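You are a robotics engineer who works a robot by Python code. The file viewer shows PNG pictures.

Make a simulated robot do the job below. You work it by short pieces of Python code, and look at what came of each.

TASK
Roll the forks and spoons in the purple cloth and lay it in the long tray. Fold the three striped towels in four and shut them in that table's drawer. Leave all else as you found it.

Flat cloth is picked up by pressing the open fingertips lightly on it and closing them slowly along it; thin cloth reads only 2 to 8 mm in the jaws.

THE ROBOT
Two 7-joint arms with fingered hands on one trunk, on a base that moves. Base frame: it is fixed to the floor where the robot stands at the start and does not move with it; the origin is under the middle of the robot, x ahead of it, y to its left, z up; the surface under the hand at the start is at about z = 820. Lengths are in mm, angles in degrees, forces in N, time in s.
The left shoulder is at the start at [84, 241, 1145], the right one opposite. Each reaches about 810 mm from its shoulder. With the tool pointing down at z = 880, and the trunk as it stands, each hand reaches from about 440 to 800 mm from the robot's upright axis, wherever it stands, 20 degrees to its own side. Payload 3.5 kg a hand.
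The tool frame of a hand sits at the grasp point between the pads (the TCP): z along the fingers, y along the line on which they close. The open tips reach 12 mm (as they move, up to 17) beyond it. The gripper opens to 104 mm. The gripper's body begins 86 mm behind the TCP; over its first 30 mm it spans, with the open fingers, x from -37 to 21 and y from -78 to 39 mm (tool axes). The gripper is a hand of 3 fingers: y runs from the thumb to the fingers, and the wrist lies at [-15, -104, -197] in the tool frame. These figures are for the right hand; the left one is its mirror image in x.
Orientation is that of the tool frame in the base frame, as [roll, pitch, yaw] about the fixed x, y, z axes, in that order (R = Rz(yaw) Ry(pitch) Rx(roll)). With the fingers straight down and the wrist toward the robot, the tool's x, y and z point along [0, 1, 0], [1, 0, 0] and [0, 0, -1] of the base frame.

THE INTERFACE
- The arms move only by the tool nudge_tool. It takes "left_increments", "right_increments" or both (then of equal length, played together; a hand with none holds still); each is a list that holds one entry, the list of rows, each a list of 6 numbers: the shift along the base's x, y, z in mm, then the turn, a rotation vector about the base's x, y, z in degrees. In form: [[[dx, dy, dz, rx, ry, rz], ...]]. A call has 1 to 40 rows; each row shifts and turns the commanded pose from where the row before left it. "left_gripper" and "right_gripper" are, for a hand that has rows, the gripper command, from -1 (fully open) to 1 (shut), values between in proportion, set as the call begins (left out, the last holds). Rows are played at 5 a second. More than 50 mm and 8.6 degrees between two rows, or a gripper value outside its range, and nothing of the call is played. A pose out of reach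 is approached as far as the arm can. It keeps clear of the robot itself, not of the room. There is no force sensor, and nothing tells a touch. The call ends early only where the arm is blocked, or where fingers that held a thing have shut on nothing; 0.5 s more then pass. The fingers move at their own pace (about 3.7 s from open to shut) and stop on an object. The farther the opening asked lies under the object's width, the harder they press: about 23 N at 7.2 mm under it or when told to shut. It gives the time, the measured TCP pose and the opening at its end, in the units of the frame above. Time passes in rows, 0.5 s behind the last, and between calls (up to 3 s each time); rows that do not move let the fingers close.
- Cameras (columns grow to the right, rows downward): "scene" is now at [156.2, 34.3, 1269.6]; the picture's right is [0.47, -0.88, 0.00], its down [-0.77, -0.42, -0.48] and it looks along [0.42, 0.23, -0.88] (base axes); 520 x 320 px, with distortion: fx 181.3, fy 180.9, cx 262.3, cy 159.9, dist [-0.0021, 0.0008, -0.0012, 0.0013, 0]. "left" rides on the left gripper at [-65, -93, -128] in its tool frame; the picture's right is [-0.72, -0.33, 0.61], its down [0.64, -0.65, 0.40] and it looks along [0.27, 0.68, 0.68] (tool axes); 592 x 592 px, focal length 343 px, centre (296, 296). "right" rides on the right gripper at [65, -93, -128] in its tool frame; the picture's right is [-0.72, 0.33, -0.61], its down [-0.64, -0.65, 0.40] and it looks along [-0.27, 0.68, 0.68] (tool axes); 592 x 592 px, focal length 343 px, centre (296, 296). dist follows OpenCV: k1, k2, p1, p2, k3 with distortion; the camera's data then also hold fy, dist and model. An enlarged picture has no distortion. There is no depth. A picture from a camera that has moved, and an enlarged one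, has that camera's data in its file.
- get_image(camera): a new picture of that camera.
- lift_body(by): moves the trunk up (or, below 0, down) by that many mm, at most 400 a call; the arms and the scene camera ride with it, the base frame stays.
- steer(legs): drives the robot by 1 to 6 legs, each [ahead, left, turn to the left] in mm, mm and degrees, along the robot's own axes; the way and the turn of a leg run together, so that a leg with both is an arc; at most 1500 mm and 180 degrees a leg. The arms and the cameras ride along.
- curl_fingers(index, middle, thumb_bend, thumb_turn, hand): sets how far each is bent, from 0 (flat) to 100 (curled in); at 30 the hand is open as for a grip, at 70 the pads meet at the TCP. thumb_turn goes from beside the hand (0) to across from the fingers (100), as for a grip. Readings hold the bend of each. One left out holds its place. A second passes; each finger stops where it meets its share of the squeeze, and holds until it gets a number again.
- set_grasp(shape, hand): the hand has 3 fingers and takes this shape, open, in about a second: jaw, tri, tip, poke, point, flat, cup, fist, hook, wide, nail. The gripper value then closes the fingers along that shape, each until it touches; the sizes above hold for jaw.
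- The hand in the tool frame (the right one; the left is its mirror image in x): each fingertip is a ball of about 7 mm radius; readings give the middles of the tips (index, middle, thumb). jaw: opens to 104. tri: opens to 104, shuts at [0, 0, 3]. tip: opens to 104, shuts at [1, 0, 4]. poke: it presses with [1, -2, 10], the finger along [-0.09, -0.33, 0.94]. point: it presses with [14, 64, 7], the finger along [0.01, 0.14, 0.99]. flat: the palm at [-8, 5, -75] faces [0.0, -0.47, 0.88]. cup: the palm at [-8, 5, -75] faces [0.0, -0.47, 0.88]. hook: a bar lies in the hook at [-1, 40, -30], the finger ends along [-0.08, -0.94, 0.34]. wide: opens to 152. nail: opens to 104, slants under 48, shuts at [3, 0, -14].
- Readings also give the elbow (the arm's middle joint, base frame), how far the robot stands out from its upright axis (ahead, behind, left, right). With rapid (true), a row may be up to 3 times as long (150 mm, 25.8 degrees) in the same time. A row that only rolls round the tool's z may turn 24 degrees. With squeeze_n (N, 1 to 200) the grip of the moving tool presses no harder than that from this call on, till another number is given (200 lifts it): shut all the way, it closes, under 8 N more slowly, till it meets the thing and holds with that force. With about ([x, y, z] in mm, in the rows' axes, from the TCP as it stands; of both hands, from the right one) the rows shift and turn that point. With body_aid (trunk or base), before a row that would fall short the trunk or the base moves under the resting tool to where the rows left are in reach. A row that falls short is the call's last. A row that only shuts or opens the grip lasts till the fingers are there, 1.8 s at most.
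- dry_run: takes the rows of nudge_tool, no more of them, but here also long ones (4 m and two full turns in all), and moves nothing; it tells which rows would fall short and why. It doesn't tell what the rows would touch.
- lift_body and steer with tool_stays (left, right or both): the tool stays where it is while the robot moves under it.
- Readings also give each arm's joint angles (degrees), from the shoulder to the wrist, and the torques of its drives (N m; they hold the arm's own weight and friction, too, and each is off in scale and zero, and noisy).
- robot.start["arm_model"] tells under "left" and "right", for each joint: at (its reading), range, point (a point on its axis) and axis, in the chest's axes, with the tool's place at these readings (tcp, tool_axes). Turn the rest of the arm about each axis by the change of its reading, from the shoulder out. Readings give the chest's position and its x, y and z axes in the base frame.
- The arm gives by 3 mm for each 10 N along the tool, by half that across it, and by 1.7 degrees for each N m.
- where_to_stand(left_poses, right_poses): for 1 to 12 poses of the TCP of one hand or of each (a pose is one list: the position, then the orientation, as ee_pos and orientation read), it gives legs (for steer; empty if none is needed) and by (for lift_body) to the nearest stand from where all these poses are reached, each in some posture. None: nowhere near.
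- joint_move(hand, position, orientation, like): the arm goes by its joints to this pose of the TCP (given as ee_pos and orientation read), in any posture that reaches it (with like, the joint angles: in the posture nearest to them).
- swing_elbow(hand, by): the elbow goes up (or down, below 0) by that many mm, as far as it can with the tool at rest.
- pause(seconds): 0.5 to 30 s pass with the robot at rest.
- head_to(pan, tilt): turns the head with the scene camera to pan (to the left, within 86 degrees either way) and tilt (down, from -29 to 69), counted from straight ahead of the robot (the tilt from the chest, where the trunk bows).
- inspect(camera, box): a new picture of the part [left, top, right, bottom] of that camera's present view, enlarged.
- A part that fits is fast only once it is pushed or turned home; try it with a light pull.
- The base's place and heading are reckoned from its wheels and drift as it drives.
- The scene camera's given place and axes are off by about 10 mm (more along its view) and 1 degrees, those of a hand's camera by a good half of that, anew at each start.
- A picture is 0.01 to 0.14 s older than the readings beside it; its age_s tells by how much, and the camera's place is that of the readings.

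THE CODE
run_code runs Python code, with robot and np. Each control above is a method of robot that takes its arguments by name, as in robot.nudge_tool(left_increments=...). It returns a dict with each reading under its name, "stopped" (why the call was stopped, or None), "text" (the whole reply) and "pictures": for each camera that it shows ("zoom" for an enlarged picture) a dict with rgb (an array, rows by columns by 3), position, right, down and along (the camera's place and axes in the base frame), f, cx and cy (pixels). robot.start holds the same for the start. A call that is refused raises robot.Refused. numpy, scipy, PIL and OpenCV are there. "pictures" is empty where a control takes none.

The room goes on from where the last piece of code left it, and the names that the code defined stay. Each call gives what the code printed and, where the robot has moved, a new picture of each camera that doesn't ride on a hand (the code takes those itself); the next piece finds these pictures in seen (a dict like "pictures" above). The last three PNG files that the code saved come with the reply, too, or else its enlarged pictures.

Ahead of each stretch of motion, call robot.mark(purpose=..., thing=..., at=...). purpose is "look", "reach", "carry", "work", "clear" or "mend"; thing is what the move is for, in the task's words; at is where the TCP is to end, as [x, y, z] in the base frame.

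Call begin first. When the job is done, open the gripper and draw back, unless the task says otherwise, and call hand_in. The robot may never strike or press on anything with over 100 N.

Request:
begin()

```text
The code runs in /workdir/runs/start0.
time: 0.0
left_ee_pos: [444.0, 353.0, 936.7]
left_orientation: [179.9, -0.1, 89.8]
left_gripper_width: 103.5
left_shape: jaw
left_bend: [30.0, 30.0, 30.0, 97.0]
left_fingertips: [[-6.6, 57.6, 2.4], [11.1, 59.3, 4.8], [0.4, -58.5, 1.3]]
left_joint angles: [16.8, 72.6, 0.0, 132.8, 57.0, -78.6, 41.2]
left_joint torques: [5.6, 10.96, 8.04, 1.96, -0.44, 0.32, 0.02]
left_elbow: [123.0, 528.0, 1059.0]
right_ee_pos: [472.2, -23.0, 853.3]
right_orientation: [-180.0, 0.0, 90.0]
right_gripper_width: 103.5
right_shape: jaw
right_bend: [30.0, 30.0, 30.0, 97.0]
right_fingertips: [[5.8, 57.9, 2.2], [-11.2, 59.3, 4.0], [0.1, -58.8, 2.1]]
right_joint angles: [91.8, 19.4, -100.1, 114.9, -139.5, 87.7, -79.4]
right_joint torques: [12.07, 0.15, 6.42, 1.08, -0.6, -0.15, 0.03]
right_elbow: [374.0, -314.0, 1097.0]
trunk travel left (down, up): [-242.0, 512.0]
robot x, y, heading: [0.8, 1.4, 0.2]
stands out: [550.0, 240.0, 600.0, 370.0]
chest position: [64.1, -0.0, 1148.4]
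chest axes: [[0.984, 0.0, -0.1782], [0.0, 1.0, 0.0], [0.1782, 0.0, 0.984]]
head pan, tilt: [28.3, 61.4]
at 0 s; pictures: scene
```

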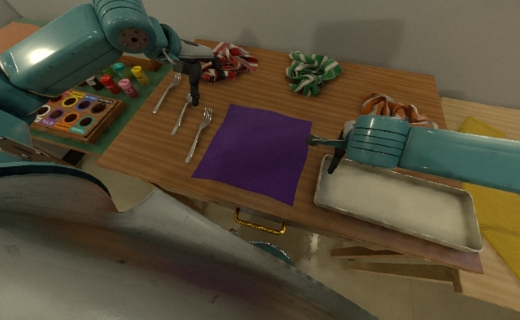

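```python
import numpy as np, cv2, json
from PIL import Image
st=robot.start
print({k:v for k,v in st.items() if k not in('pictures','text')})
s=st['pictures']['scene']
print({k:v for k,v in s.items() if k!='rgb'})
def save(p,name,scale=1):
    im=Image.fromarray(p['rgb'])
    if scale!=1: im=im.resize((int(im.width*scale),int(im.height*scale)),Image.LANCZOS)
    im.save(name)
z=robot.inspect(camera='scene',box=[90,10,510,300])
print(z['text'])
print({k:v for k,v in z['pictures']['zoom'].items() if k!='rgb'}, z['pictures']['zoom']['rgb'].shape)
save(z['pictures']['zoom'],'a.png')
l=robot.get_image(camera='left'); r=robot.get_image(camera='right')
save(l['pictures']['left'],'l.png'); save(r['pictures']['right'],'r.png')
print(l['text'])
```

```text
{'stopped': None, 'time': 0.0, 'left_ee_pos': [444.0, 353.0, 936.7], 'left_orientation': [179.9, -0.1, 89.8], 'left_gripper_width': 103.5, 'left_shape': 'jaw', 'left_bend': [30.0, 30.0, 30.0, 97.0], 'left_fingertips': [[-6.6, 57.6, 2.4], [11.1, 59.3, 4.8], [0.4, -58.5, 1.3]], 'left_joint angles': [16.8, 72.6, 0.0, 132.8, 57.0, -78.6, 41.2], 'left_joint torques': [5.6, 10.96, 8.04, 1.96, -0.44, 0.32, 0.02], 'left_elbow': [123.0, 528.0, 1059.0], 'right_ee_pos': [472.2, -23.0, 853.3], 'right_orientation': [-180.0, 0.0, 90.0], 'right_gripper_width': 103.5, 'right_shape': 'jaw', 'right_bend': [30.0, 30.0, 30.0, 97.0], 'right_fingertips': [[5.8, 57.9, 2.2], [-11.2, 59.3, 4.0], [0.1, -58.8, 2.1]], 'right_joint angles': [91.8, 19.4, -100.1, 114.9, -139.5, 87.7, -79.4], 'right_joint torques': [12.07, 0.15, 6.42, 1.08, -0.6, -0.15, 0.03], 'right_elbow': [374.0, -314.0, 1097.0], 'trunk travel left (down, up)': [-242.0, 512.0], 'robot x, y, heading': [0.8, 1.4, 0.2], 'stands out': [550.0, 240.0, 600.0, 370.0], 'chest position': [64.1, -0.0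, 1148.4], 'chest axes': [[0.984, 0.0, -0.1782], [0.0, 1.0, 0.0], [0.1782, 0.0, 0.984]], 'head pan, tilt': [28.3, 61.4], 'arm_model': {'left': {'at': [16.79, 72.63, -0.01, 132.79, 56.96, -78.55, 41.19], 'range': [[-66.0, 170.0], [-23.0, 147.0], [-147.0, 147.0], [2.0, 144.0], [-164.0, 164.0], [-115.0, 115.0], [-172.0, 172.0]], 'point': [[20.0, 173.5, 0.0], [20.0, 240.5, 0.0], [27.8, 326.9, -25.9], [73.5, 528.4, -77.9], [151.4, 490.7, -42.1], [273.3, 368.0, 34.7], [313.8, 368.0, -2.6]], 'axis': [[0.0, -1.0, 0.0], [0.9574, 0.0, 0.2888], [-0.0862, -0.9544, 0.2859], [0.2754, -0.2986, -0.9138], [-0.644, 0.6484, -0.406], [-0.4481, -0.7499, -0.4867], [-0.7355, -0.0002, 0.6775]], 'slides': [False, False, False, False, False, False, False], 'tcp': [411.5, 353.1, -140.6], 'tool_axes': [[0.0025, 1.0, 0.0031], [0.9837, -0.0031, 0.1796], [0.1796, 0.0026, -0.9837]]}, 'right': {'at': [91.84, 19.4, -100.15, 114.86, -139.48, 87.66, -79.4], 'range': [[-66.0, 170.0], [-23.0, 147.0], [-147.0, 147.0], [2.0, 144.0], [-164.0, 164.0], [-115.0, 115.0], [-172.0, 172.0]], 'point': [[20.0, -173.5, 0.0], [20.0, -240.5, 0.0], [105.3, -270.6, 2.7], [313.9, -314.0, 4.4], [334.1, -224.0, -11.3], [316.2, -38.1, -42.2], [356.6, -38.1, -79.5]], 'axis': [[0.0, -1.0, 0.0], [0.0321, 0.0, -0.9995], [0.9427, -0.3322, 0.0303], [0.0268, 0.1661, 0.9857], [-0.0946, 0.9821, -0.1629], [-0.6669, -0.1841, -0.722], [0.7346, -0.0002, -0.6785]], 'slides': [False, False, False, False, False, False, False], 'tcp': [454.1, -23.0, -217.6], 'tool_axes': [[0.0, 1.0, -0.0003], [0.984, 0.0, 0.1784], [0.1784, -0.0003, -0.984]]}}}
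{'position': array([ 156.2,   34.3, 1269.6]), 'right': array([ 0.4748, -0.8801,  0.    ]), 'down': array([-0.7728, -0.4169, -0.4785]), 'along': array([ 0.4211,  0.2272, -0.8781]), 'f': 181.3, 'cx': 262.3, 'cy': 159.9, 'fy': 180.9, 'dist': array([-0.0021,  0.0008, -0.0012,  0.0013,  0.    ]), 'model': 'radial', 'age_s': 0.102}
1.10 times; it has an f, cx and cy of its own
{'position': array([ 156.2,   34.3, 1269.6]), 'right': array([ 0.4748, -0.8801,  0.    ]), 'down': array([-0.7728, -0.4169, -0.4785]), 'along': array([ 0.4211,  0.2272, -0.8781]), 'f': 199.5, 'cx': 227.5, 'cy': 165.1, 'age_s': 0.102} (321, 520, 3)
taken
at 0 s; pictures: a.png, l.png, r.png
```

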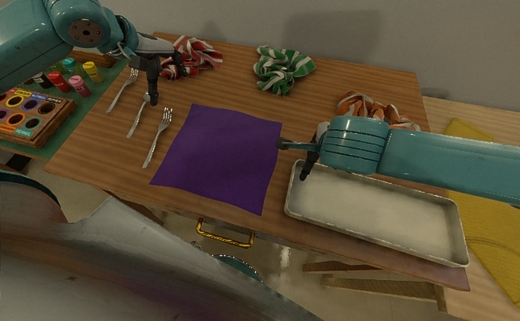

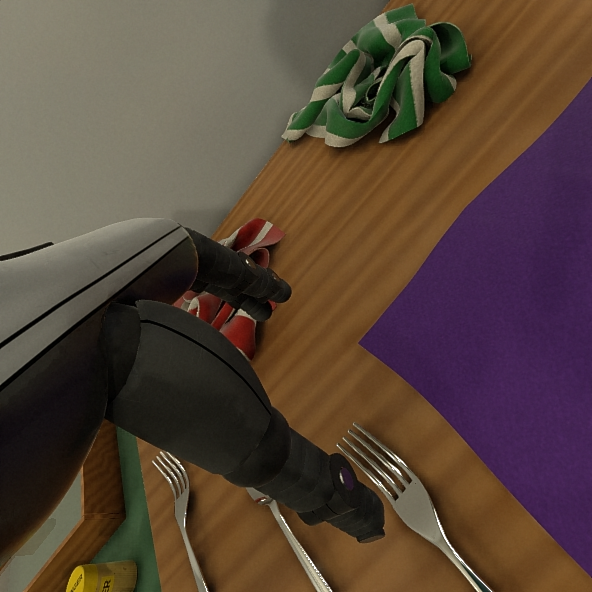

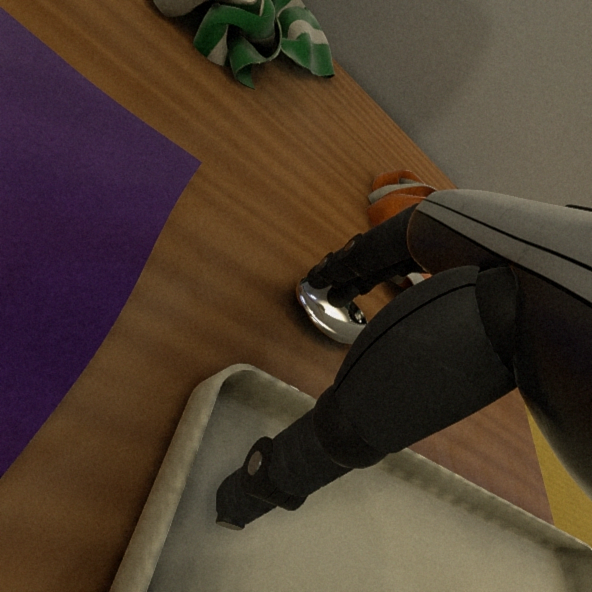

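```python
def zoom(box,name,cam='scene',scale=2):
    z=robot.inspect(camera=cam,box=box)['pictures']['zoom']
    save(z,name,scale); return z
z1=zoom([130,50,260,180],'a.png')
z2=zoom([300,70,500,200],'b.png')
z3=zoom([160,160,360,290],'c.png')
```

```text
at 0 s; pictures: a.png, b.png, c.png
```

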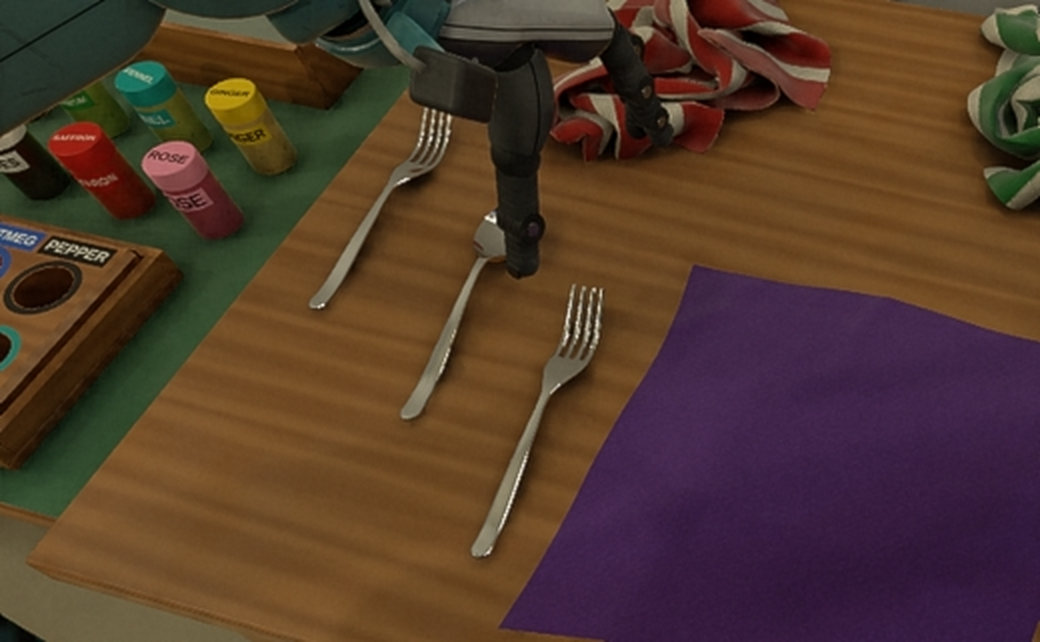

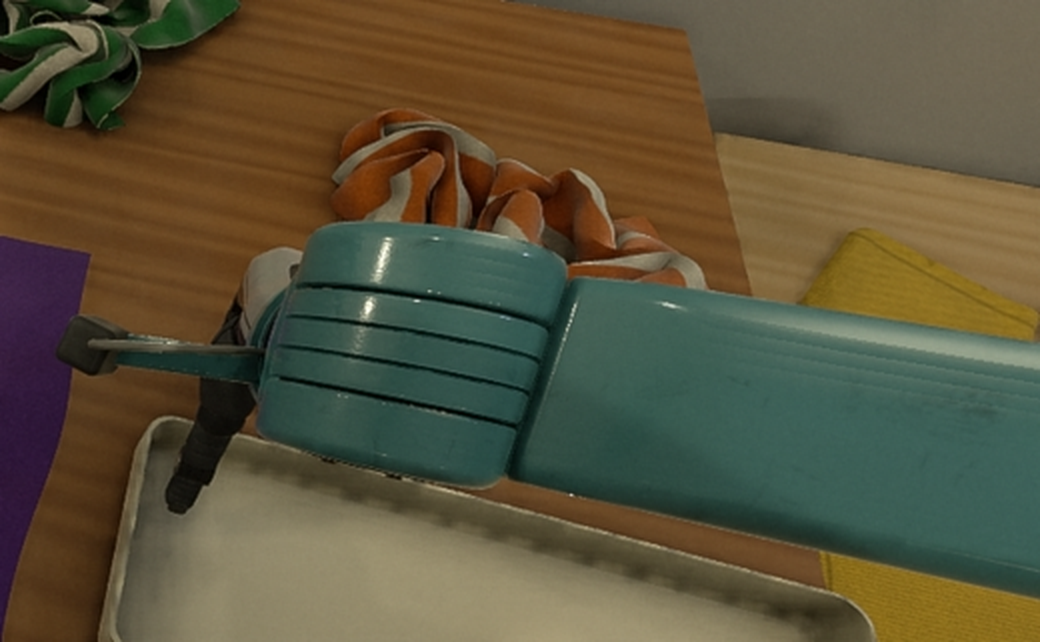

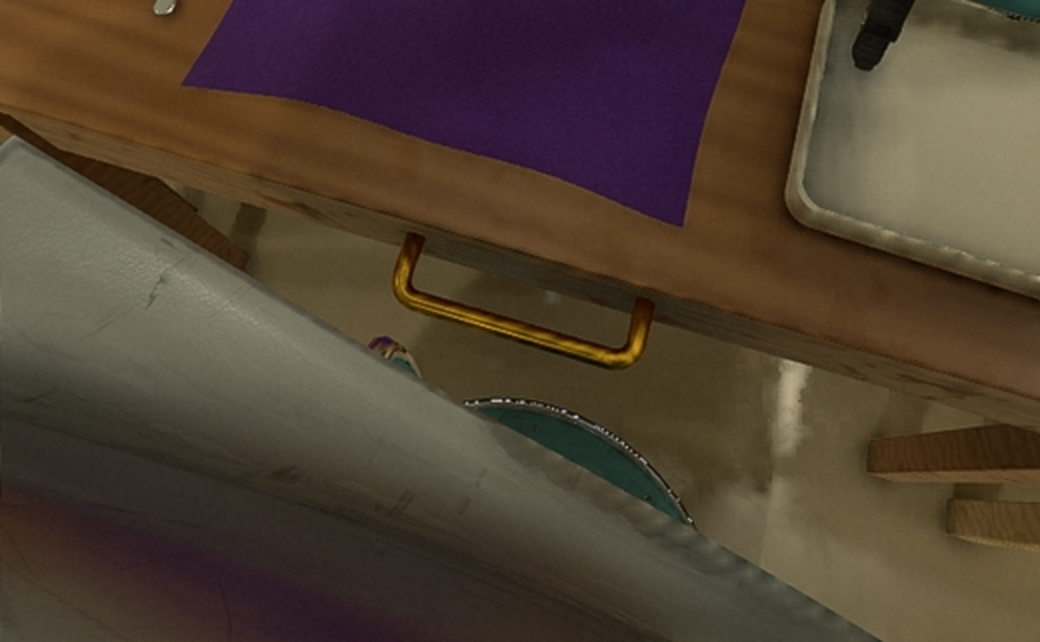

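```python
from scipy.spatial.transform import Rotation as Rot
from PIL import ImageDraw
def ray(p,u,v):
    fx=p['f']; fy=p.get('fy',fx)
    x=(u-p['cx'])/fx; y=(v-p['cy'])/fy
    if 'dist' in p:
        K=np.array([[fx,0,p['cx']],[0,fy,p['cy']],[0,0,1.]])
        x,y=cv2.undistortPoints(np.array([[[u,v]]],float),K,np.array(p['dist'],float))[0,0]
    d=np.array(p['right'])*x+np.array(p['down'])*y+np.array(p['along'])
    return np.array(p['position'],float),d/np.linalg.norm(d)
def bp(p,u,v,z):
    o,d=ray(p,u,v); return o+d*(z-o[2])/d[2]
def proj(p,P):
    P=np.asarray(P,float); q=P-np.array(p['position'])
    x=q@np.array(p['right']); y=q@np.array(p['down']); w=q@np.array(p['along'])
    x=x/w;y=y/w
    if 'dist' in p:
        k1,k2,p1,p2,k3=p['dist']; r2=x*x+y*y; a=1+k1*r2+k2*r2*r2+k3*r2**3
        x,y=x*a+2*p1*x*y+p2*(r2+2*x*x), y*a+p1*(r2+2*y*y)+2*p2*x*y
    u=p['cx']+p['f']*x; v=p['cy']+p.get('fy',p['f'])*y
    u=np.where(w>1,u,-1e4); v=np.where(w>1,v,-1e4)
    return np.stack([u,v],-1)
def tri(obs):
    A=np.zeros((3,3));b=np.zeros(3);rs=[]
    for p,u,v in obs:
        o,d=ray(p,u,v); M=np.eye(3)-np.outer(d,d); A+=M;b+=M@o; rs.append((o,M))
    X=np.linalg.solve(A,b)
    return X,[round(float(np.linalg.norm(M@(X-o))),1) for o,M in rs]
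def topdown(ps,name,z=820,xr=(200,850),yr=(-450,650),s=1.0,grid=50,ret=False,gain=1.0):
    if isinstance(ps,dict): ps=[ps]
    H=int((xr[1]-xr[0])*s); W=int((yr[1]-yr[0])*s)
    X=xr[1]-(np.arange(H)+.5)/s; Y=yr[1]-(np.arange(W)+.5)/s
    P=np.stack(list(np.meshgrid(X,Y,indexing='ij'))+[np.full((H,W),z)],-1)
    out=np.zeros((H,W,3),np.uint8)
    for p in ps:
        uv=proj(p,P).astype(np.float32)
        im=cv2.remap(p['rgb'],uv[...,0]-.5,uv[...,1]-.5,cv2.INTER_CUBIC,borderMode=cv2.BORDER_REPLICATE)
        h,w=p['rgb'].shape[:2]
        m=(uv[...,0]>=1)&(uv[...,0]<w-1)&(uv[...,1]>=1)&(uv[...,1]<h-1)
        out[m]=im[m]
    raw=out.copy()
    out=np.clip(out*float(gain),0,255).astype(np.uint8)
    im=Image.fromarray(out); d=ImageDraw.Draw(im,'RGBA')
    if grid:
        for x in range(int(np.ceil(xr[0]/grid))*grid,xr[1]+1,grid):
            r=(xr[1]-x)*s; d.line([(0,r),(W,r)],fill=(255,255,255,70)); d.text((2,r-11),str(x),fill=(255,255,0,255))
        for y in range(int(np.ceil(yr[0]/grid))*grid,yr[1]+1,grid):
            c=(yr[1]-y)*s; d.line([(c,0),(c,H)],fill=(255,255,255,70)); d.text((c+2,2),str(y),fill=(0,255,255,255))
    if name: im.save(name)
    if ret: return raw
def tiles(box=(0,0,520,320),nx=3,ny=3):
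    out=[]
    xs=np.linspace(box[0],box[2],nx+1); ys=np.linspace(box[1],box[3],ny+1)
    for i in range(nx):
        for j in range(ny):
            out.append(robot.inspect(camera='scene',box=[int(max(0,xs[i]-3)),int(max(0,ys[j]-3)),int(min(520,xs[i+1]+3)),int(min(320,ys[j+1]+3))])['pictures']['zoom'])
    return out
T0=tiles((60,20,520,300),4,4)
topdown([s]+T0,'a.png',gain=1.3,xr=(150,900),yr=(-450,750))
pl=l['pictures']['left']; pr=r['pictures']['right']
print('cloth far left',tri([(z1,694/2,266/2),(pl,359,343)]))
print('cloth far right',tri([(z2,90/2,254/2),(pr,202,162)]))
print({k:v for k,v in pl.items() if k!='rgb'})
```

```text
cloth far left (array([515.47998855, 356.34033705, 810.37542903]), [2.2, 2.2])
cloth far right (array([536.89538455,  73.9534448 , 855.17163696]), [0.8, 0.8])
{'position': array([ 350.4,  288.9, 1065.8]), 'right': array([-0.3281, -0.7156, -0.6167]), 'down': array([-0.6485,  0.6453, -0.4039]), 'along': array([ 0.687 ,  0.2673, -0.6758]), 'f': 342.6, 'cx': 296.0, 'cy': 296.0, 'age_s': 0.096}
at 0 s; pictures: a.png
```

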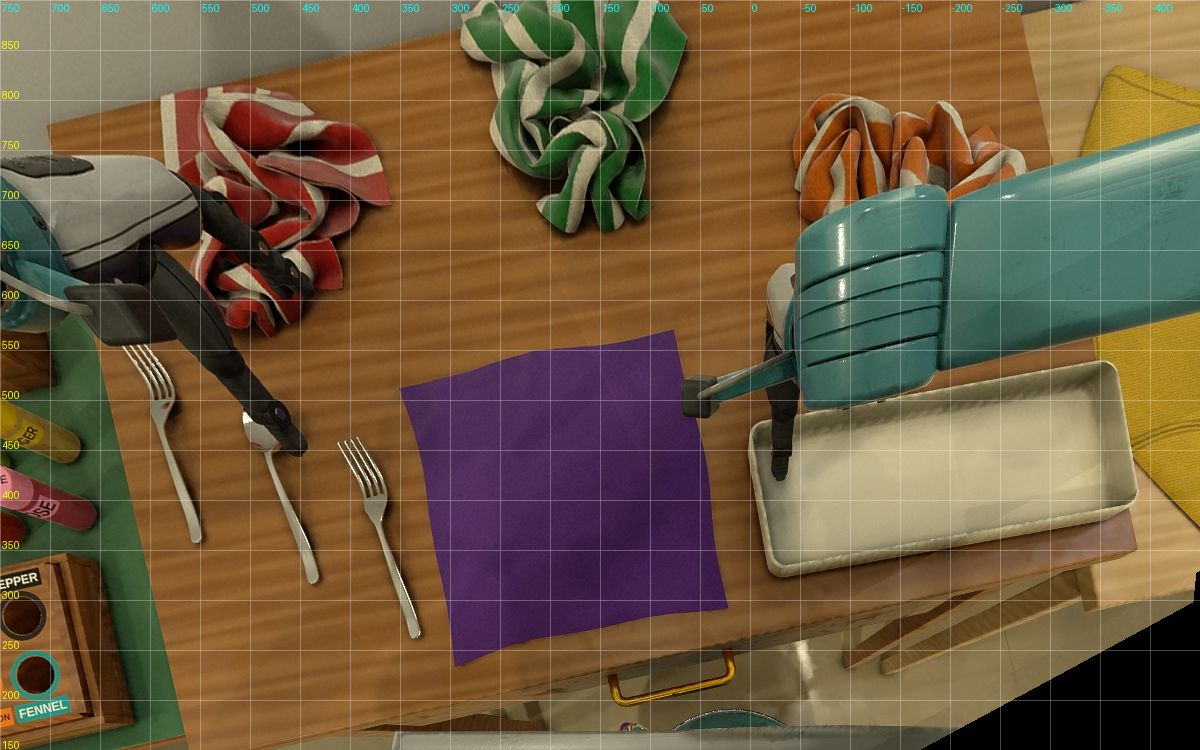

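```python
topdown([pl,pr],'a.png',gain=1.3,xr=(150,900),yr=(-450,750))
zr=zoom([270,160,470,360],'b.png','right',1.5)
print(bp(pr,202,162,820),bp(z2,45,127,820),bp(pl,359,343,820),bp(z1,347,133,820))
print([m for m in dir(robot) if not m.startswith('_')])
```

```text
[579.78361584  83.65041657 820.        ] [569.8247067   76.63105452 820.        ] [506.88220238 354.15736063 820.        ] [510.51695444 349.65273371 820.        ]
['Refused', 'start']
at 0 s; pictures: a.png, b.png
```

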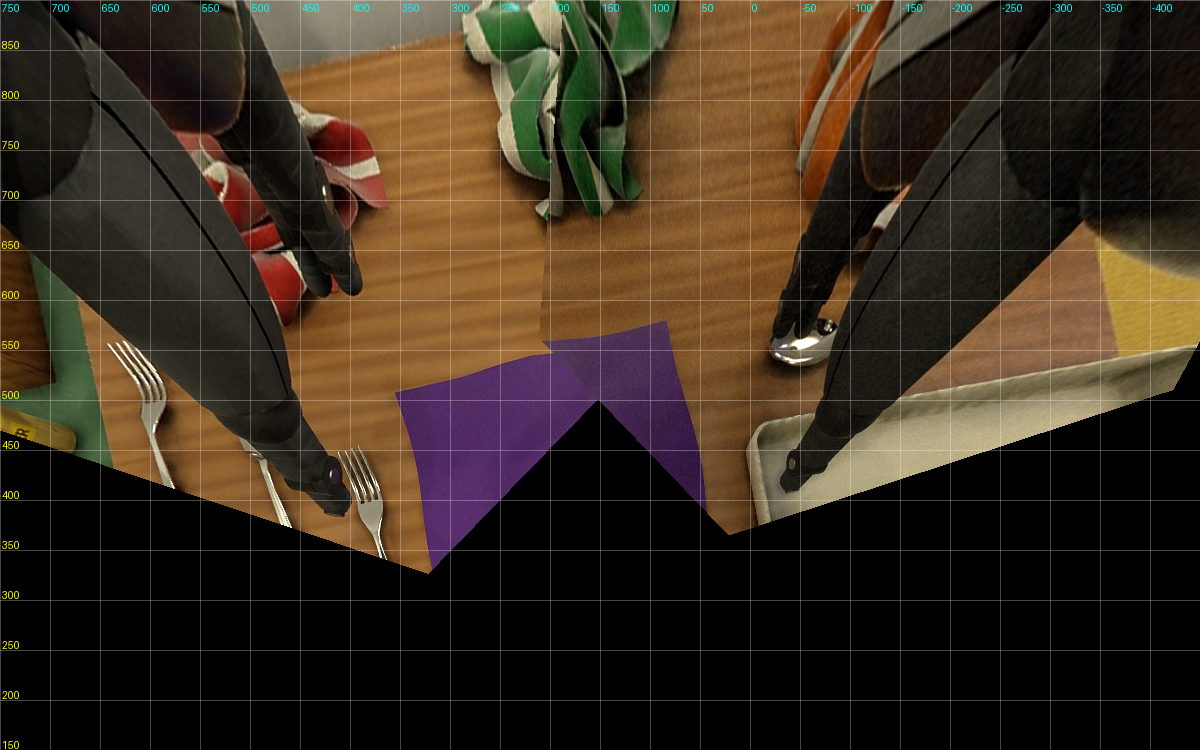

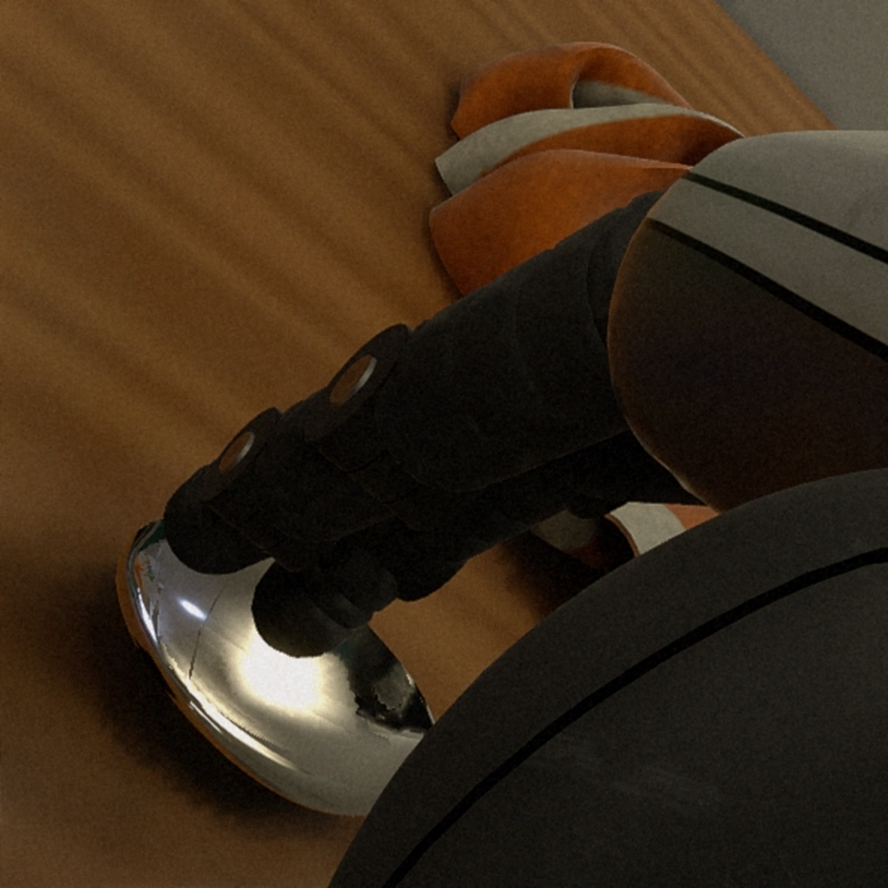

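```python
NL=bp(z1,14,281,820); NR=bp(s,483,273,820); FR=bp(z2,343,15,820); FL=np.array([775,702,820.])
print(NL,NR,FR,FL)
for A,B in((NR,NL),(FR,FL)): d=B-A; print(np.degrees(np.arctan2(-d[0],d[1])),np.linalg.norm(d))
for A,B in((NR,FR),(NL,FL)): d=B-A; print(np.degrees(np.arctan2(d[1],d[0])),np.linalg.norm(d))
AM=st['arm_model']
def fk_chest(h,q):
    m=AM[h]; R=np.eye(3); t=np.zeros(3); pts=[];axs=[]
    for i in range(7):
        p=np.array(m['point'][i]); a=np.array(m['axis'][i]); a=a/np.linalg.norm(a)
        pts.append(R@p+t); axs.append(R@a)
        Ri=Rot.from_rotvec(a*np.radians(q[i]-m['at'][i])).as_matrix()
        t=R@(p-Ri@p)+t; R=R@Ri
    return R@np.array(m['tcp'])+t, R@np.array(m['tool_axes']).T, np.array(pts), np.array(axs)
for h in('left','right'):
    P,R,pts,ax=fk_chest(h,AM[h]['at']); print(h,np.linalg.norm(pts[3]-pts[1]),np.linalg.norm(pts[5]-pts[3]),R.T@(pts[5]-P),R.T@ax[6])
# fingertips in scene picture, for a check of the camera
def Rof(o): return Rot.from_euler('xyz',o,degrees=True).as_matrix()
for h,zz in(('left',z1),('right',z2)):
    R=Rof(st[h+'_orientation']); 
    for f in st[h+'_fingertips']:
        print(h,proj(zz,np.array(st[h+'_ee_pos'])+R@np.array(f))*2)
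print(robot.dry_run(right_increments=[[[0,0,120,0,0,0],[-100,0,0,0,0,0],[-100,0,0,0,0,0]]])['text'])
```

```text
[138.35388874 555.63361527 820.        ] [ 351.96029197 -386.57991458  820.        ] [ 995.32881542 -246.36370752  820.        ] [775. 702. 820.]
12.773440577046273 966.1231967673025
13.07923231687454 973.6213374065117
12.294829619679232 658.4706840084491
12.947446092624217 653.2544600423602
left 303.013316539059 279.86954103653363 [  15.09793 -104.50965 -197.22459] [ 6.15010289e-05 -6.01841799e-01 -7.98566430e-01]
right 302.9832008544368 279.817190322539 [ -15.15262 -104.40224 -197.19043] [3.55000098e-06 6.01802165e-01 7.98696920e-01]
left [659.30389012 128.31604392]
left [636.44829186 120.65878362]
left [520.42453582 251.63773526]
right [232.00532837 325.53266066]
right [260.54163045 337.12250183]
right [177.14022388 491.15857814]
right hand would fall short: row 3 (row 3: the arm would meet the robot's body; short by 41.0 mm and 0.0 degrees; the last pose is in reach with the trunk moved by 300.0 mm; with body_aid the robot looks for a place from which the rows are in reach)
right fingertips at the last pose, as now bent (base frame): [[330.0, -17.0, 970.0], [331.0, -34.0, 969.0], [213.0, -23.0, 971.0]]
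at 0 s; pictures: scene
```

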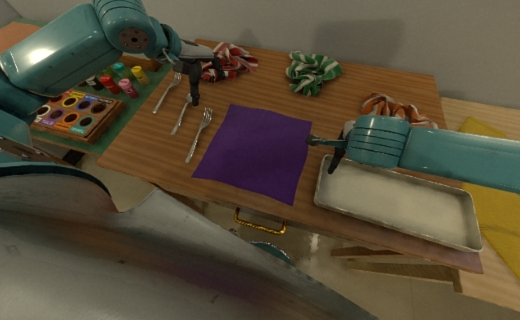

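```python
from scipy.interpolate import PchipInterpolator
TH=12.8
RW=Rot.from_euler('z',TH,degrees=True).as_matrix()   # work frame -> base frame
def W(p): return RW.T@np.asarray(p,float)
def B(p): return RW@np.asarray(p,float)
RN=np.array([[0,1,0],[1,0,0],[0,0,-1.]])
def ori(yaw=0,lean=0,side=0):
    return (Rot.from_euler('z',yaw,degrees=True)*Rot.from_euler('y',-lean,degrees=True)*Rot.from_euler('x',side,degrees=True)).as_matrix()@RN
S={'r':st}
def upd(r):
    if 'left_ee_pos' in r: S['r']=r
    return r
def pose(h):
    r=S['r']; return W(r[h+'_ee_pos']), RW.T@Rof(r[h+'_orientation'])
def tips(h):
    p,R=pose(h); return np.array([p+R@np.array(f) for f in S['r'][h+'_fingertips']])
def yls(R):
    e=Rot.from_matrix(R@RN.T).as_euler('ZYX',degrees=True); return np.round([e[0],-e[1],e[2]],1)
def stat(hs=('left','right')):
    r=S['r']
    print('t',r['time'],'stopped',r['stopped'])
    for h in hs:
        p,R=pose(h); print(h,np.round(p,1),yls(R),'w',r[h+'_gripper_width'],'q',r[h+'_joint angles'],'elbow',np.round(W(r[h+'_elbow'])),'tau',r[h+'_joint torques'])
def wcam(p):
    q=dict(p)
    for k in('position','right','down','along'): q[k]=W(p[k])
    return q
def pic(cam): return wcam(robot.get_image(camera=cam)['pictures'][cam])
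def zm(box,cam='scene'): return wcam(robot.inspect(camera=cam,box=[int(b) for b in box])['pictures']['zoom'])
def wtiles(box=(0,0,520,320),nx=3,ny=3): return [wcam(t) for t in tiles(box,nx,ny)]
def plan(paths,v=42,w=7.5,n=None,ease=True,start=None):
    # paths: {hand:[(p,R),...]} in the work frame, equal lengths; returns rows per hand
    K=max(len(x) for x in paths.values()); data={}
    cost=np.zeros(K)
    for h,wp in paths.items():
        p0,R0=start[h] if start and h in start else pose(h)
        wp=list(wp)+[wp[-1]]*(K-len(wp))
        Ps=[p0];Rs=[R0]
        for p,R in wp:
            Ps.append(Ps[-1] if p is None else np.asarray(p,float)); Rs.append(Rs[-1] if R is None else R)
        rv=[Rot.from_matrix(Rs[i+1]@Rs[i].T).as_rotvec() for i in range(K)]
        for i in range(K): cost[i]=max(cost[i],np.linalg.norm(Ps[i+1]-Ps[i])/v,np.degrees(np.linalg.norm(rv[i]))/w,0.05)
        data[h]=(np.array(Ps),Rs,rv)
    T=np.r_[0,np.cumsum(cost)]
    N=n or max(1,int(np.ceil(T[-1]+(1.2 if ease and T[-1]>1.5 else 0))))
    while True:
        wt=np.ones(N)
        if ease and N>=3: wt[0]=.5;wt[-1]=.4
        ts=np.r_[0,np.cumsum(wt)]/wt.sum()*T[-1]
        out={};ok=True
        for h,(Ps,Rs,rv) in data.items():
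            PP=PchipInterpolator(T,Ps,axis=0)(ts) if K>1 else Ps[0]+np.outer(ts/T[-1],Ps[1]-Ps[0])
            RR=[]
            for t in ts:
                i=min(K-1,np.searchsorted(T,t,side='right')-1); f=(t-T[i])/(T[i+1]-T[i])
                RR.append(Rot.from_rotvec(rv[i]*f).as_matrix()@Rs[i])
            rows=[np.r_[B(PP[i+1]-PP[i]),B(np.degrees(Rot.from_matrix(RR[i+1]@RR[i].T).as_rotvec()))] for i in range(N)]
            rows=np.array(rows)
            if np.linalg.norm(rows[:,:3],axis=1).max()>49 or np.linalg.norm(rows[:,3:],axis=1).max()>8.5: ok=False
            out[h]=np.round(rows,3).tolist()
        if ok: return out
        N+=1
def mk(L,R):
    d={}
    if L is not None: d['left']=L if isinstance(L,list) else [L]
    if R is not None: d['right']=R if isinstance(R,list) else [R]
    return d
CMD={}
def move(L=None,R=None,gl=None,gr=None,v=42,w=7.5,n=None,ease=True,start=None,pad=0,quiet=False,**kw):
    d=mk(L,R); rows=plan(d,v,w,n,ease,start)
    for h in rows: rows[h]=rows[h]+[[0]*6]*pad
    N=len(next(iter(rows.values()))); r=None
    for i in range(0,N,40):
        a={h+'_increments':[rows[h][i:i+40]] for h in rows}
        if gl is not None: a['left_gripper']=gl
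        if gr is not None: a['right_gripper']=gr
        r=upd(robot.nudge_tool(**a,**kw))
        if r['stopped']: break
    if r['stopped'] or not quiet: stat(list(d))
    return r
def dry(L=None,R=None,start=None):
    rows=plan(mk(L,R),v=120,w=20,ease=False,start=start)
    t=robot.dry_run(**{h+'_increments':[rows[h][:40]] for h in rows})['text']; print(t); return t
def mark(purpose,thing,at): robot.mark(purpose=purpose,thing=thing,at=[float(round(x,1)) for x in B(at)])
def base():
    x,y,hd=S['r']['robot x, y, heading']; p=W([x,y,0]); return np.round([p[0],p[1],hd-TH],1)
def gv(wd): return float(np.clip(1-2*wd/104,-1,1))
print(pose('left'),pose('right'),base())
pR,_=pose('right')
mark('reach','spoon',[pR[0]+10,pR[1]-60,990])
r=move(R=[(pR+[0,0,60],None),([pR[0]+10,pR[1]-60,990],ori(0))])
print(r['text'])
```

```text
(array([511.17293297, 245.86018913, 936.7       ]), array([[ 0.22495071,  0.9743679 ,  0.00209321],
       [ 0.97436858, -0.22495368,  0.00130798],
       [ 0.00174533,  0.00174533, -0.99999695]])) (array([ 455.36990966, -127.04363572,  853.3       ]), array([[ 2.21548498e-01,  9.75149354e-01, -1.19421354e-16],
       [ 9.75149354e-01, -2.21548498e-01,  2.71318658e-17],
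       [ 0.00000000e+00, -1.22464680e-16, -1.00000000e+00]])) [  1.1   1.2 -12.6]
t 1.5 stopped None
right [ 465.7 -187.3  990.4] [0.3 0.1 0. ] w 103.8 q [105.6, 35.5, -87.3, 120.3, -118.8, 81.6, -106.2] elbow [ 250. -459. 1170.] tau [11.63, -0.08, 6.59, -0.64, -0.53, -0.41, 0.03]
time: 1.5
left_ee_pos: [443.9, 353.0, 936.7]
left_orientation: [179.9, -0.1, 89.8]
left_gripper_width: 103.5
left_shape: jaw
left_bend: [30.0, 30.0, 30.0, 97.0]
left_fingertips: [[-6.6, 57.6, 2.4], [11.1, 59.3, 4.8], [0.4, -58.5, 1.3]]
left_joint angles: [16.7, 72.6, 0.0, 132.8, 57.0, -78.5, 41.2]
left_joint torques: [5.98, 10.84, 7.64, 2.14, -0.48, 0.23, 0.06]
left_elbow: [123.0, 528.0, 1059.0]
right_ee_pos: [495.6, -79.5, 990.4]
right_orientation: [179.9, 0.0, 103.1]
right_gripper_width: 103.8
right_shape: jaw
right_bend: [30.0, 30.0, 30.0, 97.0]
right_fingertips: [[5.8, 57.9, 2.2], [-11.2, 59.3, 4.0], [0.1, -58.8, 2.1]]
right_joint angles: [105.6, 35.5, -87.3, 120.3, -118.8, 81.6, -106.2]
right_joint torques: [11.63, -0.08, 6.59, -0.64, -0.53, -0.41, 0.03]
right_elbow: [345.0, -392.0, 1170.0]
right joints allow a turn about the tool's z of: [310.0, -40.0]
trunk travel left (down, up): [-242.0, 512.0]
robot x, y, heading: [0.8, 1.4, 0.2]
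stands out: [570.0, 240.0, 600.0, 450.0]
chest position: [64.1, -0.0, 1148.4]
chest axes: [[0.984, 0.0, -0.1782], [0.0, 1.0, 0.0], [0.1782, 0.0, 0.984]]
head pan, tilt: [28.3, 61.4]
at 2 s; pictures: scene
```

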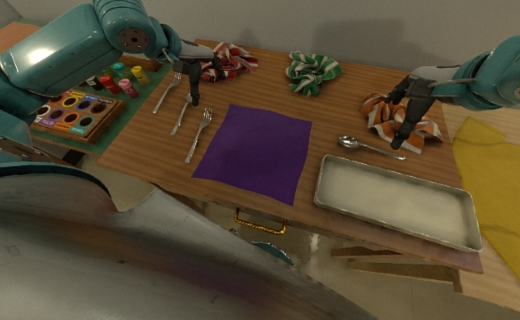

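```python
T1=wtiles((60,20,520,300),4,4); s1=pic('scene'); pr1=pic('right'); pl1=pic('left')
topdown([s1]+T1,'a.png',gain=1.3,xr=(200,960),yr=(-550,600))
save(pr1,'b.png',1.5)
def dry_base(h,p,R):
    r=S['r']; p0=np.array(r[h+'_ee_pos']); R0=Rof(r[h+'_orientation'])
    d=np.r_[np.array(p)-p0,np.degrees(Rot.from_matrix(R@R0.T).as_rotvec())]
    t=robot.dry_run(**{h+'_increments':[[d.tolist()]]})['text']; print(h,p,t.split('\n')[0])
for x in(340,380,420):
    dry_base('right',[x,-90,825],ori(0)); dry_base('left',[x,90,825],ori(0))
for p in([640,400,825],[680,400,825],[720,400,825]): dry_base('left',p,ori(-83))
for p in([660,-330,825],[720,-330,825],[740,-90,825],[780,-90,825]): dry_base('right',p,ori(0))
```

```text
right [340, -90, 825] every row is in reach
left [340, 90, 825] left hand would fall short: row 1 (row 1: joint 4 at its end (1 is at the shoulder); short by 214.0 mm and 0.0 degrees; another posture of the arm reaches the last pose; with body_aid the robot looks for a place from which the rows are in reach)
right [380, -90, 825] every row is in reach
left [380, 90, 825] left hand would fall short: row 1 (row 1: joint 4 at its end (1 is at the shoulder); short by 134.0 mm and 0.0 degrees; another posture of the arm reaches the last pose; with body_aid the robot looks for a place from which the rows are in reach)
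right [420, -90, 825] every row is in reach
left [420, 90, 825] every row is in reach
left [640, 400, 825] left hand would fall short: row 1 (row 1: the arm is stretched; short by 31.0 mm and 11.0 degrees; the last pose is in reach with the trunk moved by -100.0 mm; with body_aid the robot looks for a place from which the rows are in reach)
left [680, 400, 825] left hand would fall short: row 1 (row 1: the arm is stretched; short by 57.0 mm and 18.0 degrees; the last pose is in reach with the trunk moved by -200.0 mm; with body_aid the robot looks for a place from which the rows are in reach)
left [720, 400, 825] left hand would fall short: row 1 (row 1: the arm is stretched; short by 84.0 mm and 24.0 degrees; no clear posture reaches the last pose from here; it does with the base 200.0 mm ahead and 0.0 to the left; with body_aid the robot looks for a place from which the rows are in reach)
right [660, -330, 825] every row is in reach
right [720, -330, 825] every row is in reach
right [740, -90, 825] every row is in reach
right [780, -90, 825] right hand would fall short: row 1 (row 1: the arm is stretched; short by 40.0 mm and 2.0 degrees; the last pose is in reach with the trunk moved by -200.0 mm; with body_aid the robot looks for a place from which the rows are in reach)
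at 2 s; pictures: scene, a.png, b.png
```

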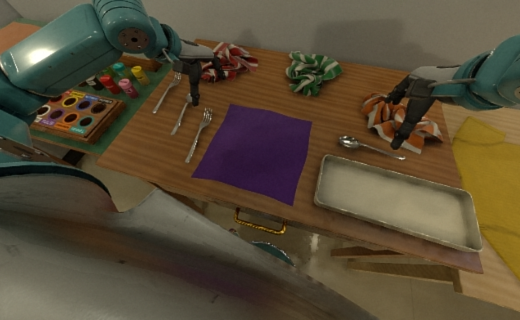

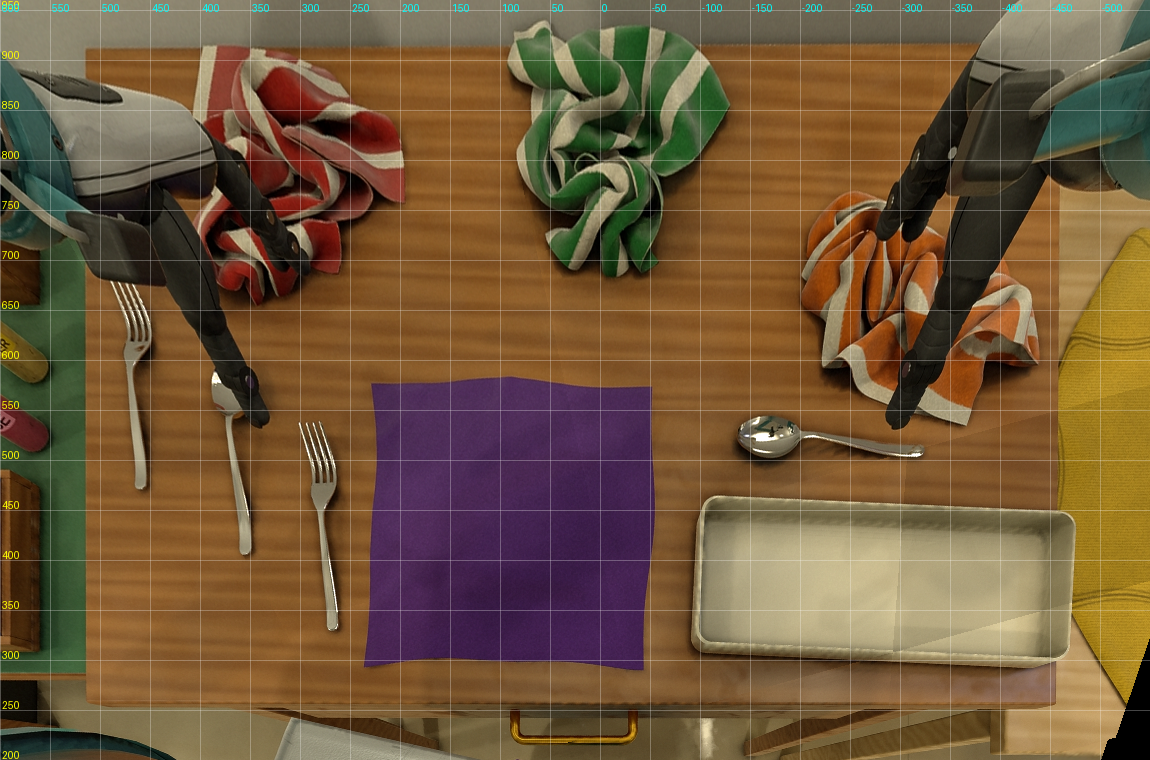

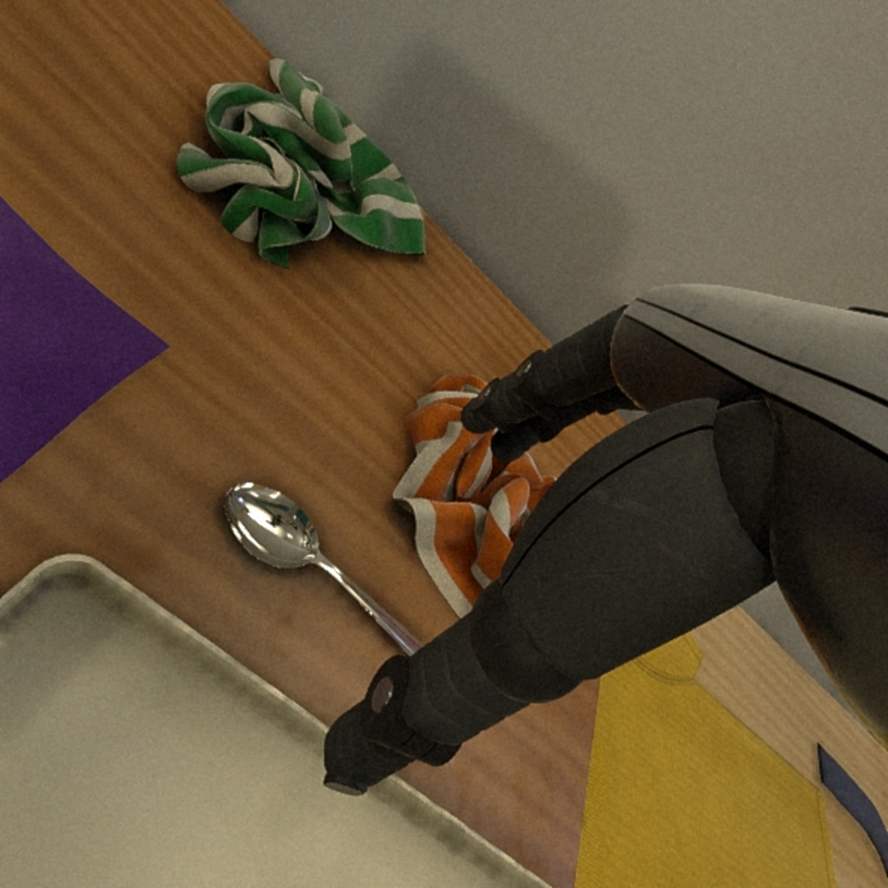

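```python
for p in([625,340,825],[600,340,825]): dry_base('left',p,ori(-88))
mark('reach','forks and spoons',[420,-110,990])
tgt=B([-50,125,0]); d=Rot.from_euler('z',-0.2,degrees=True).apply(tgt-np.array([0.8,1.4,0]))
# an arc: the chord is turned by half of the turn
d2=Rot.from_euler('z',-6.3,degrees=True).apply(d)
print(d,d2)
r=upd(robot.steer(legs=[[float(d2[0]),float(d2[1]),12.6]])); stat(); print(base())
r=upd(robot.head_to(pan=0,tilt=55)); print(r['head pan, tilt'])
```

```text
left [625, 340, 825] left hand would fall short: row 1 (row 1: the arm is stretched; short by 14.0 mm and 5.0 degrees; the last pose is in reach with the trunk moved by -150.0 mm; with body_aid the robot looks for a place from which the rows are in reach)
left [600, 340, 825] every row is in reach
[-76.86862531 109.68523422   0.        ] [-64.36817864 117.45796585   0.        ]
t 3.1 stopped None
left [394.  478.9 936.7] [-0.4  0.1  0.1] w 103.5 q [16.8, 72.6, 0.0, 132.8, 57.0, -78.6, 41.2] elbow [  74.  655. 1059.] tau [5.26, 11.44, 8.07, 1.94, -0.44, 0.37, 0.0]
right [443.6  46.5 990.3] [12.7  0.1  0. ] w 103.8 q [105.6, 35.4, -87.3, 120.3, -118.8, 81.7, -106.0] elbow [ 291. -266. 1170.] tau [11.24, 0.33, 6.47, -0.41, -0.58, -0.39, 0.05]
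[-54.3 129.   -0.6]
[0.1, 54.9]
at 4 s; pictures: scene
```

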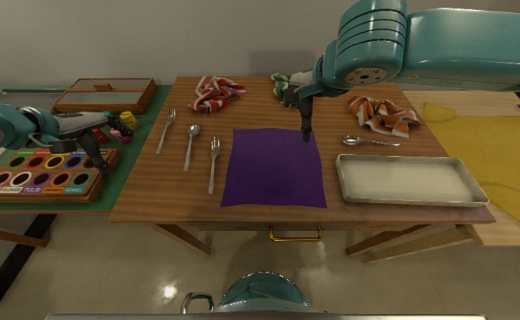

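```python
T2=wtiles((100,60,500,250),4,3); s2=pic('scene'); pr2=pic('right'); pl2=pic('left')
topdown([s2]+T2,'a.png',gain=1.3,xr=(200,960),yr=(-550,600))
save(pl2,'b.png',1.5)
zc=zm([135,100,245,200]); save(zc,'c.png',2)
print(s2['position'])
```

```text
[ 121.84666434  127.37028849 1278.3       ]
at 4 s; pictures: a.png, b.png, c.png
```

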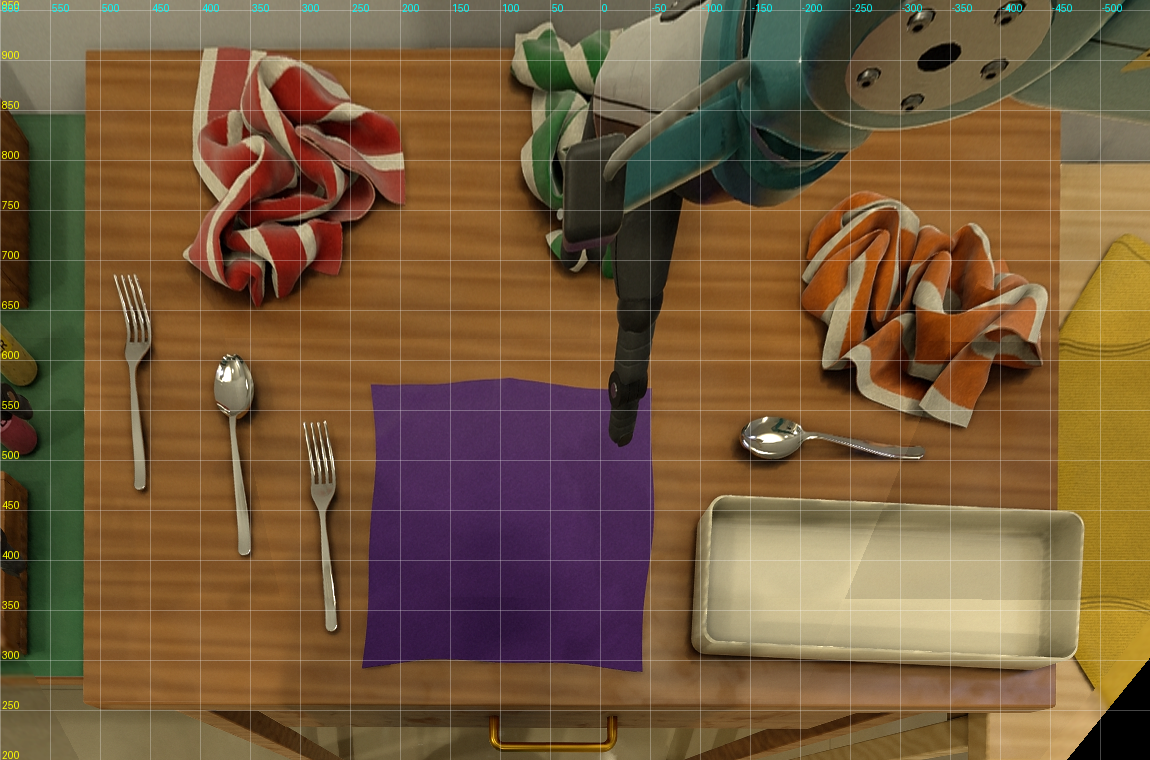

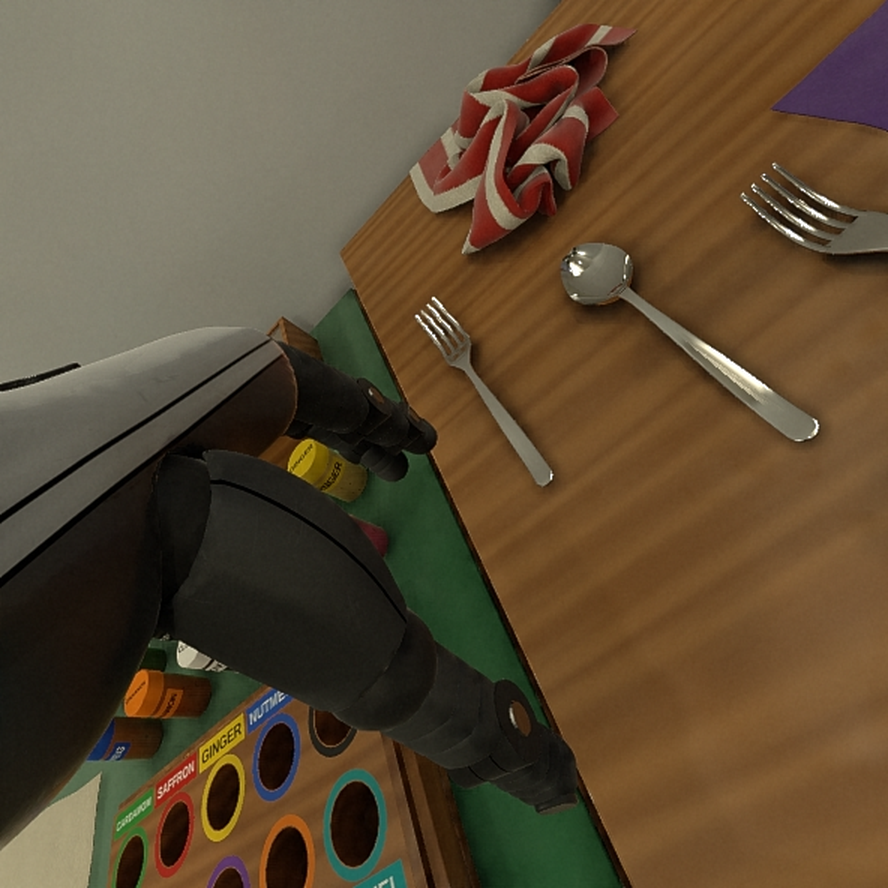

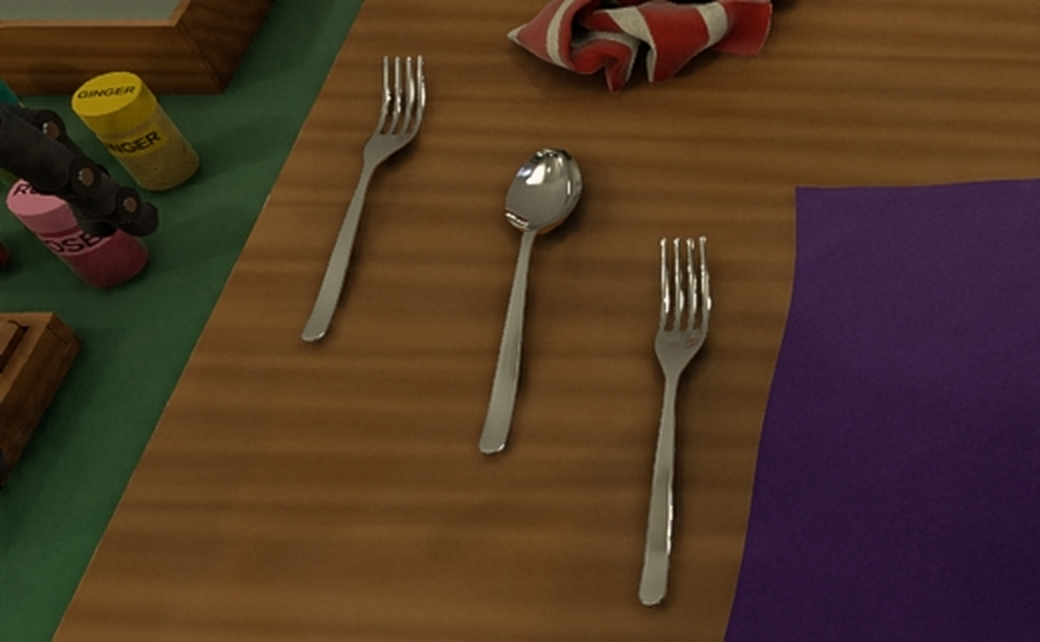

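```python
z1w=wcam(z1); z2w=wcam(z2)
def T3(name,*obs):
    X,e=tri([(p,u/k,v/k) for p,u,v,k in obs]); print(name,np.round(X,1),e); return X
T3('forkL end',(zc,312,340,2),(pl2,546,484,1.5),(z1w,316,307,2))
T3('forkL neck',(zc,369,168,2),(pl2,468,369,1.5),(z1w,393,184,2))
T3('forkL tine',(zc,385,57,2),(pl2,416,316,1.5))
T3('spoon end',(zc,492,452,2),(pl2,813,435,1.5),(z1w,409,418,2))
T3('spoon neck',(zc,528,234,2),(pl2,626,291,1.5),(z1w,481,261,2))
T3('spoon tip',(zc,551,149,2),(pl2,566,253,1.5))
T3('fork2 tine',(zc,663,238,2),(pl2,742,194,1.5),(z1w,572,286,2))
T3('fork2 neck',(zc,672,378,2),(z1w,546,394,2))
T3('fork2 end',(zc,652,603,2),(z1w,480,556,2))
T3('cloth FL',(zc,796,187,2),(pl2,772,109,1.5),(z1w,694,266,2),(wcam(pl),359,343,1))
zs=zm([330,115,410,165]); save(zs,'a.png',2)
topdown([pl2],'b.png',gain=1.3,xr=(300,720),yr=(200,550),s=2)
topdown([zc],'c.png',gain=1.3,xr=(300,720),yr=(200,550),s=2)
```

```text
forkL end [479.1 469.  808.5] [1.2, 1.3, 1.1]
forkL neck [591.  467.3 821.2] [1.0, 0.2, 1.1]
forkL tine [668.2 475.5 834.8] [1.0, 1.0]
spoon end [406.9 356.5 815.5] [1.0, 2.7, 1.7]
spoon neck [529.4 361.1 833. ] [0.2, 0.2, 0.2]
spoon tip [595.9 364.5 830.6] [1.0, 1.0]
fork2 tine [520.7 289.1 838.3] [0.6, 0.2, 0.4]
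fork2 neck [442.4 275.2 826.4] [0.2, 0.2]
fork2 end [332.9 270.4 812.8] [0.0, 0.0]
cloth FL [573.8 229.5 820.6] [1.2, 0.9, 2.2, 3.7]
at 4 s; pictures: a.png, b.png, c.png
```

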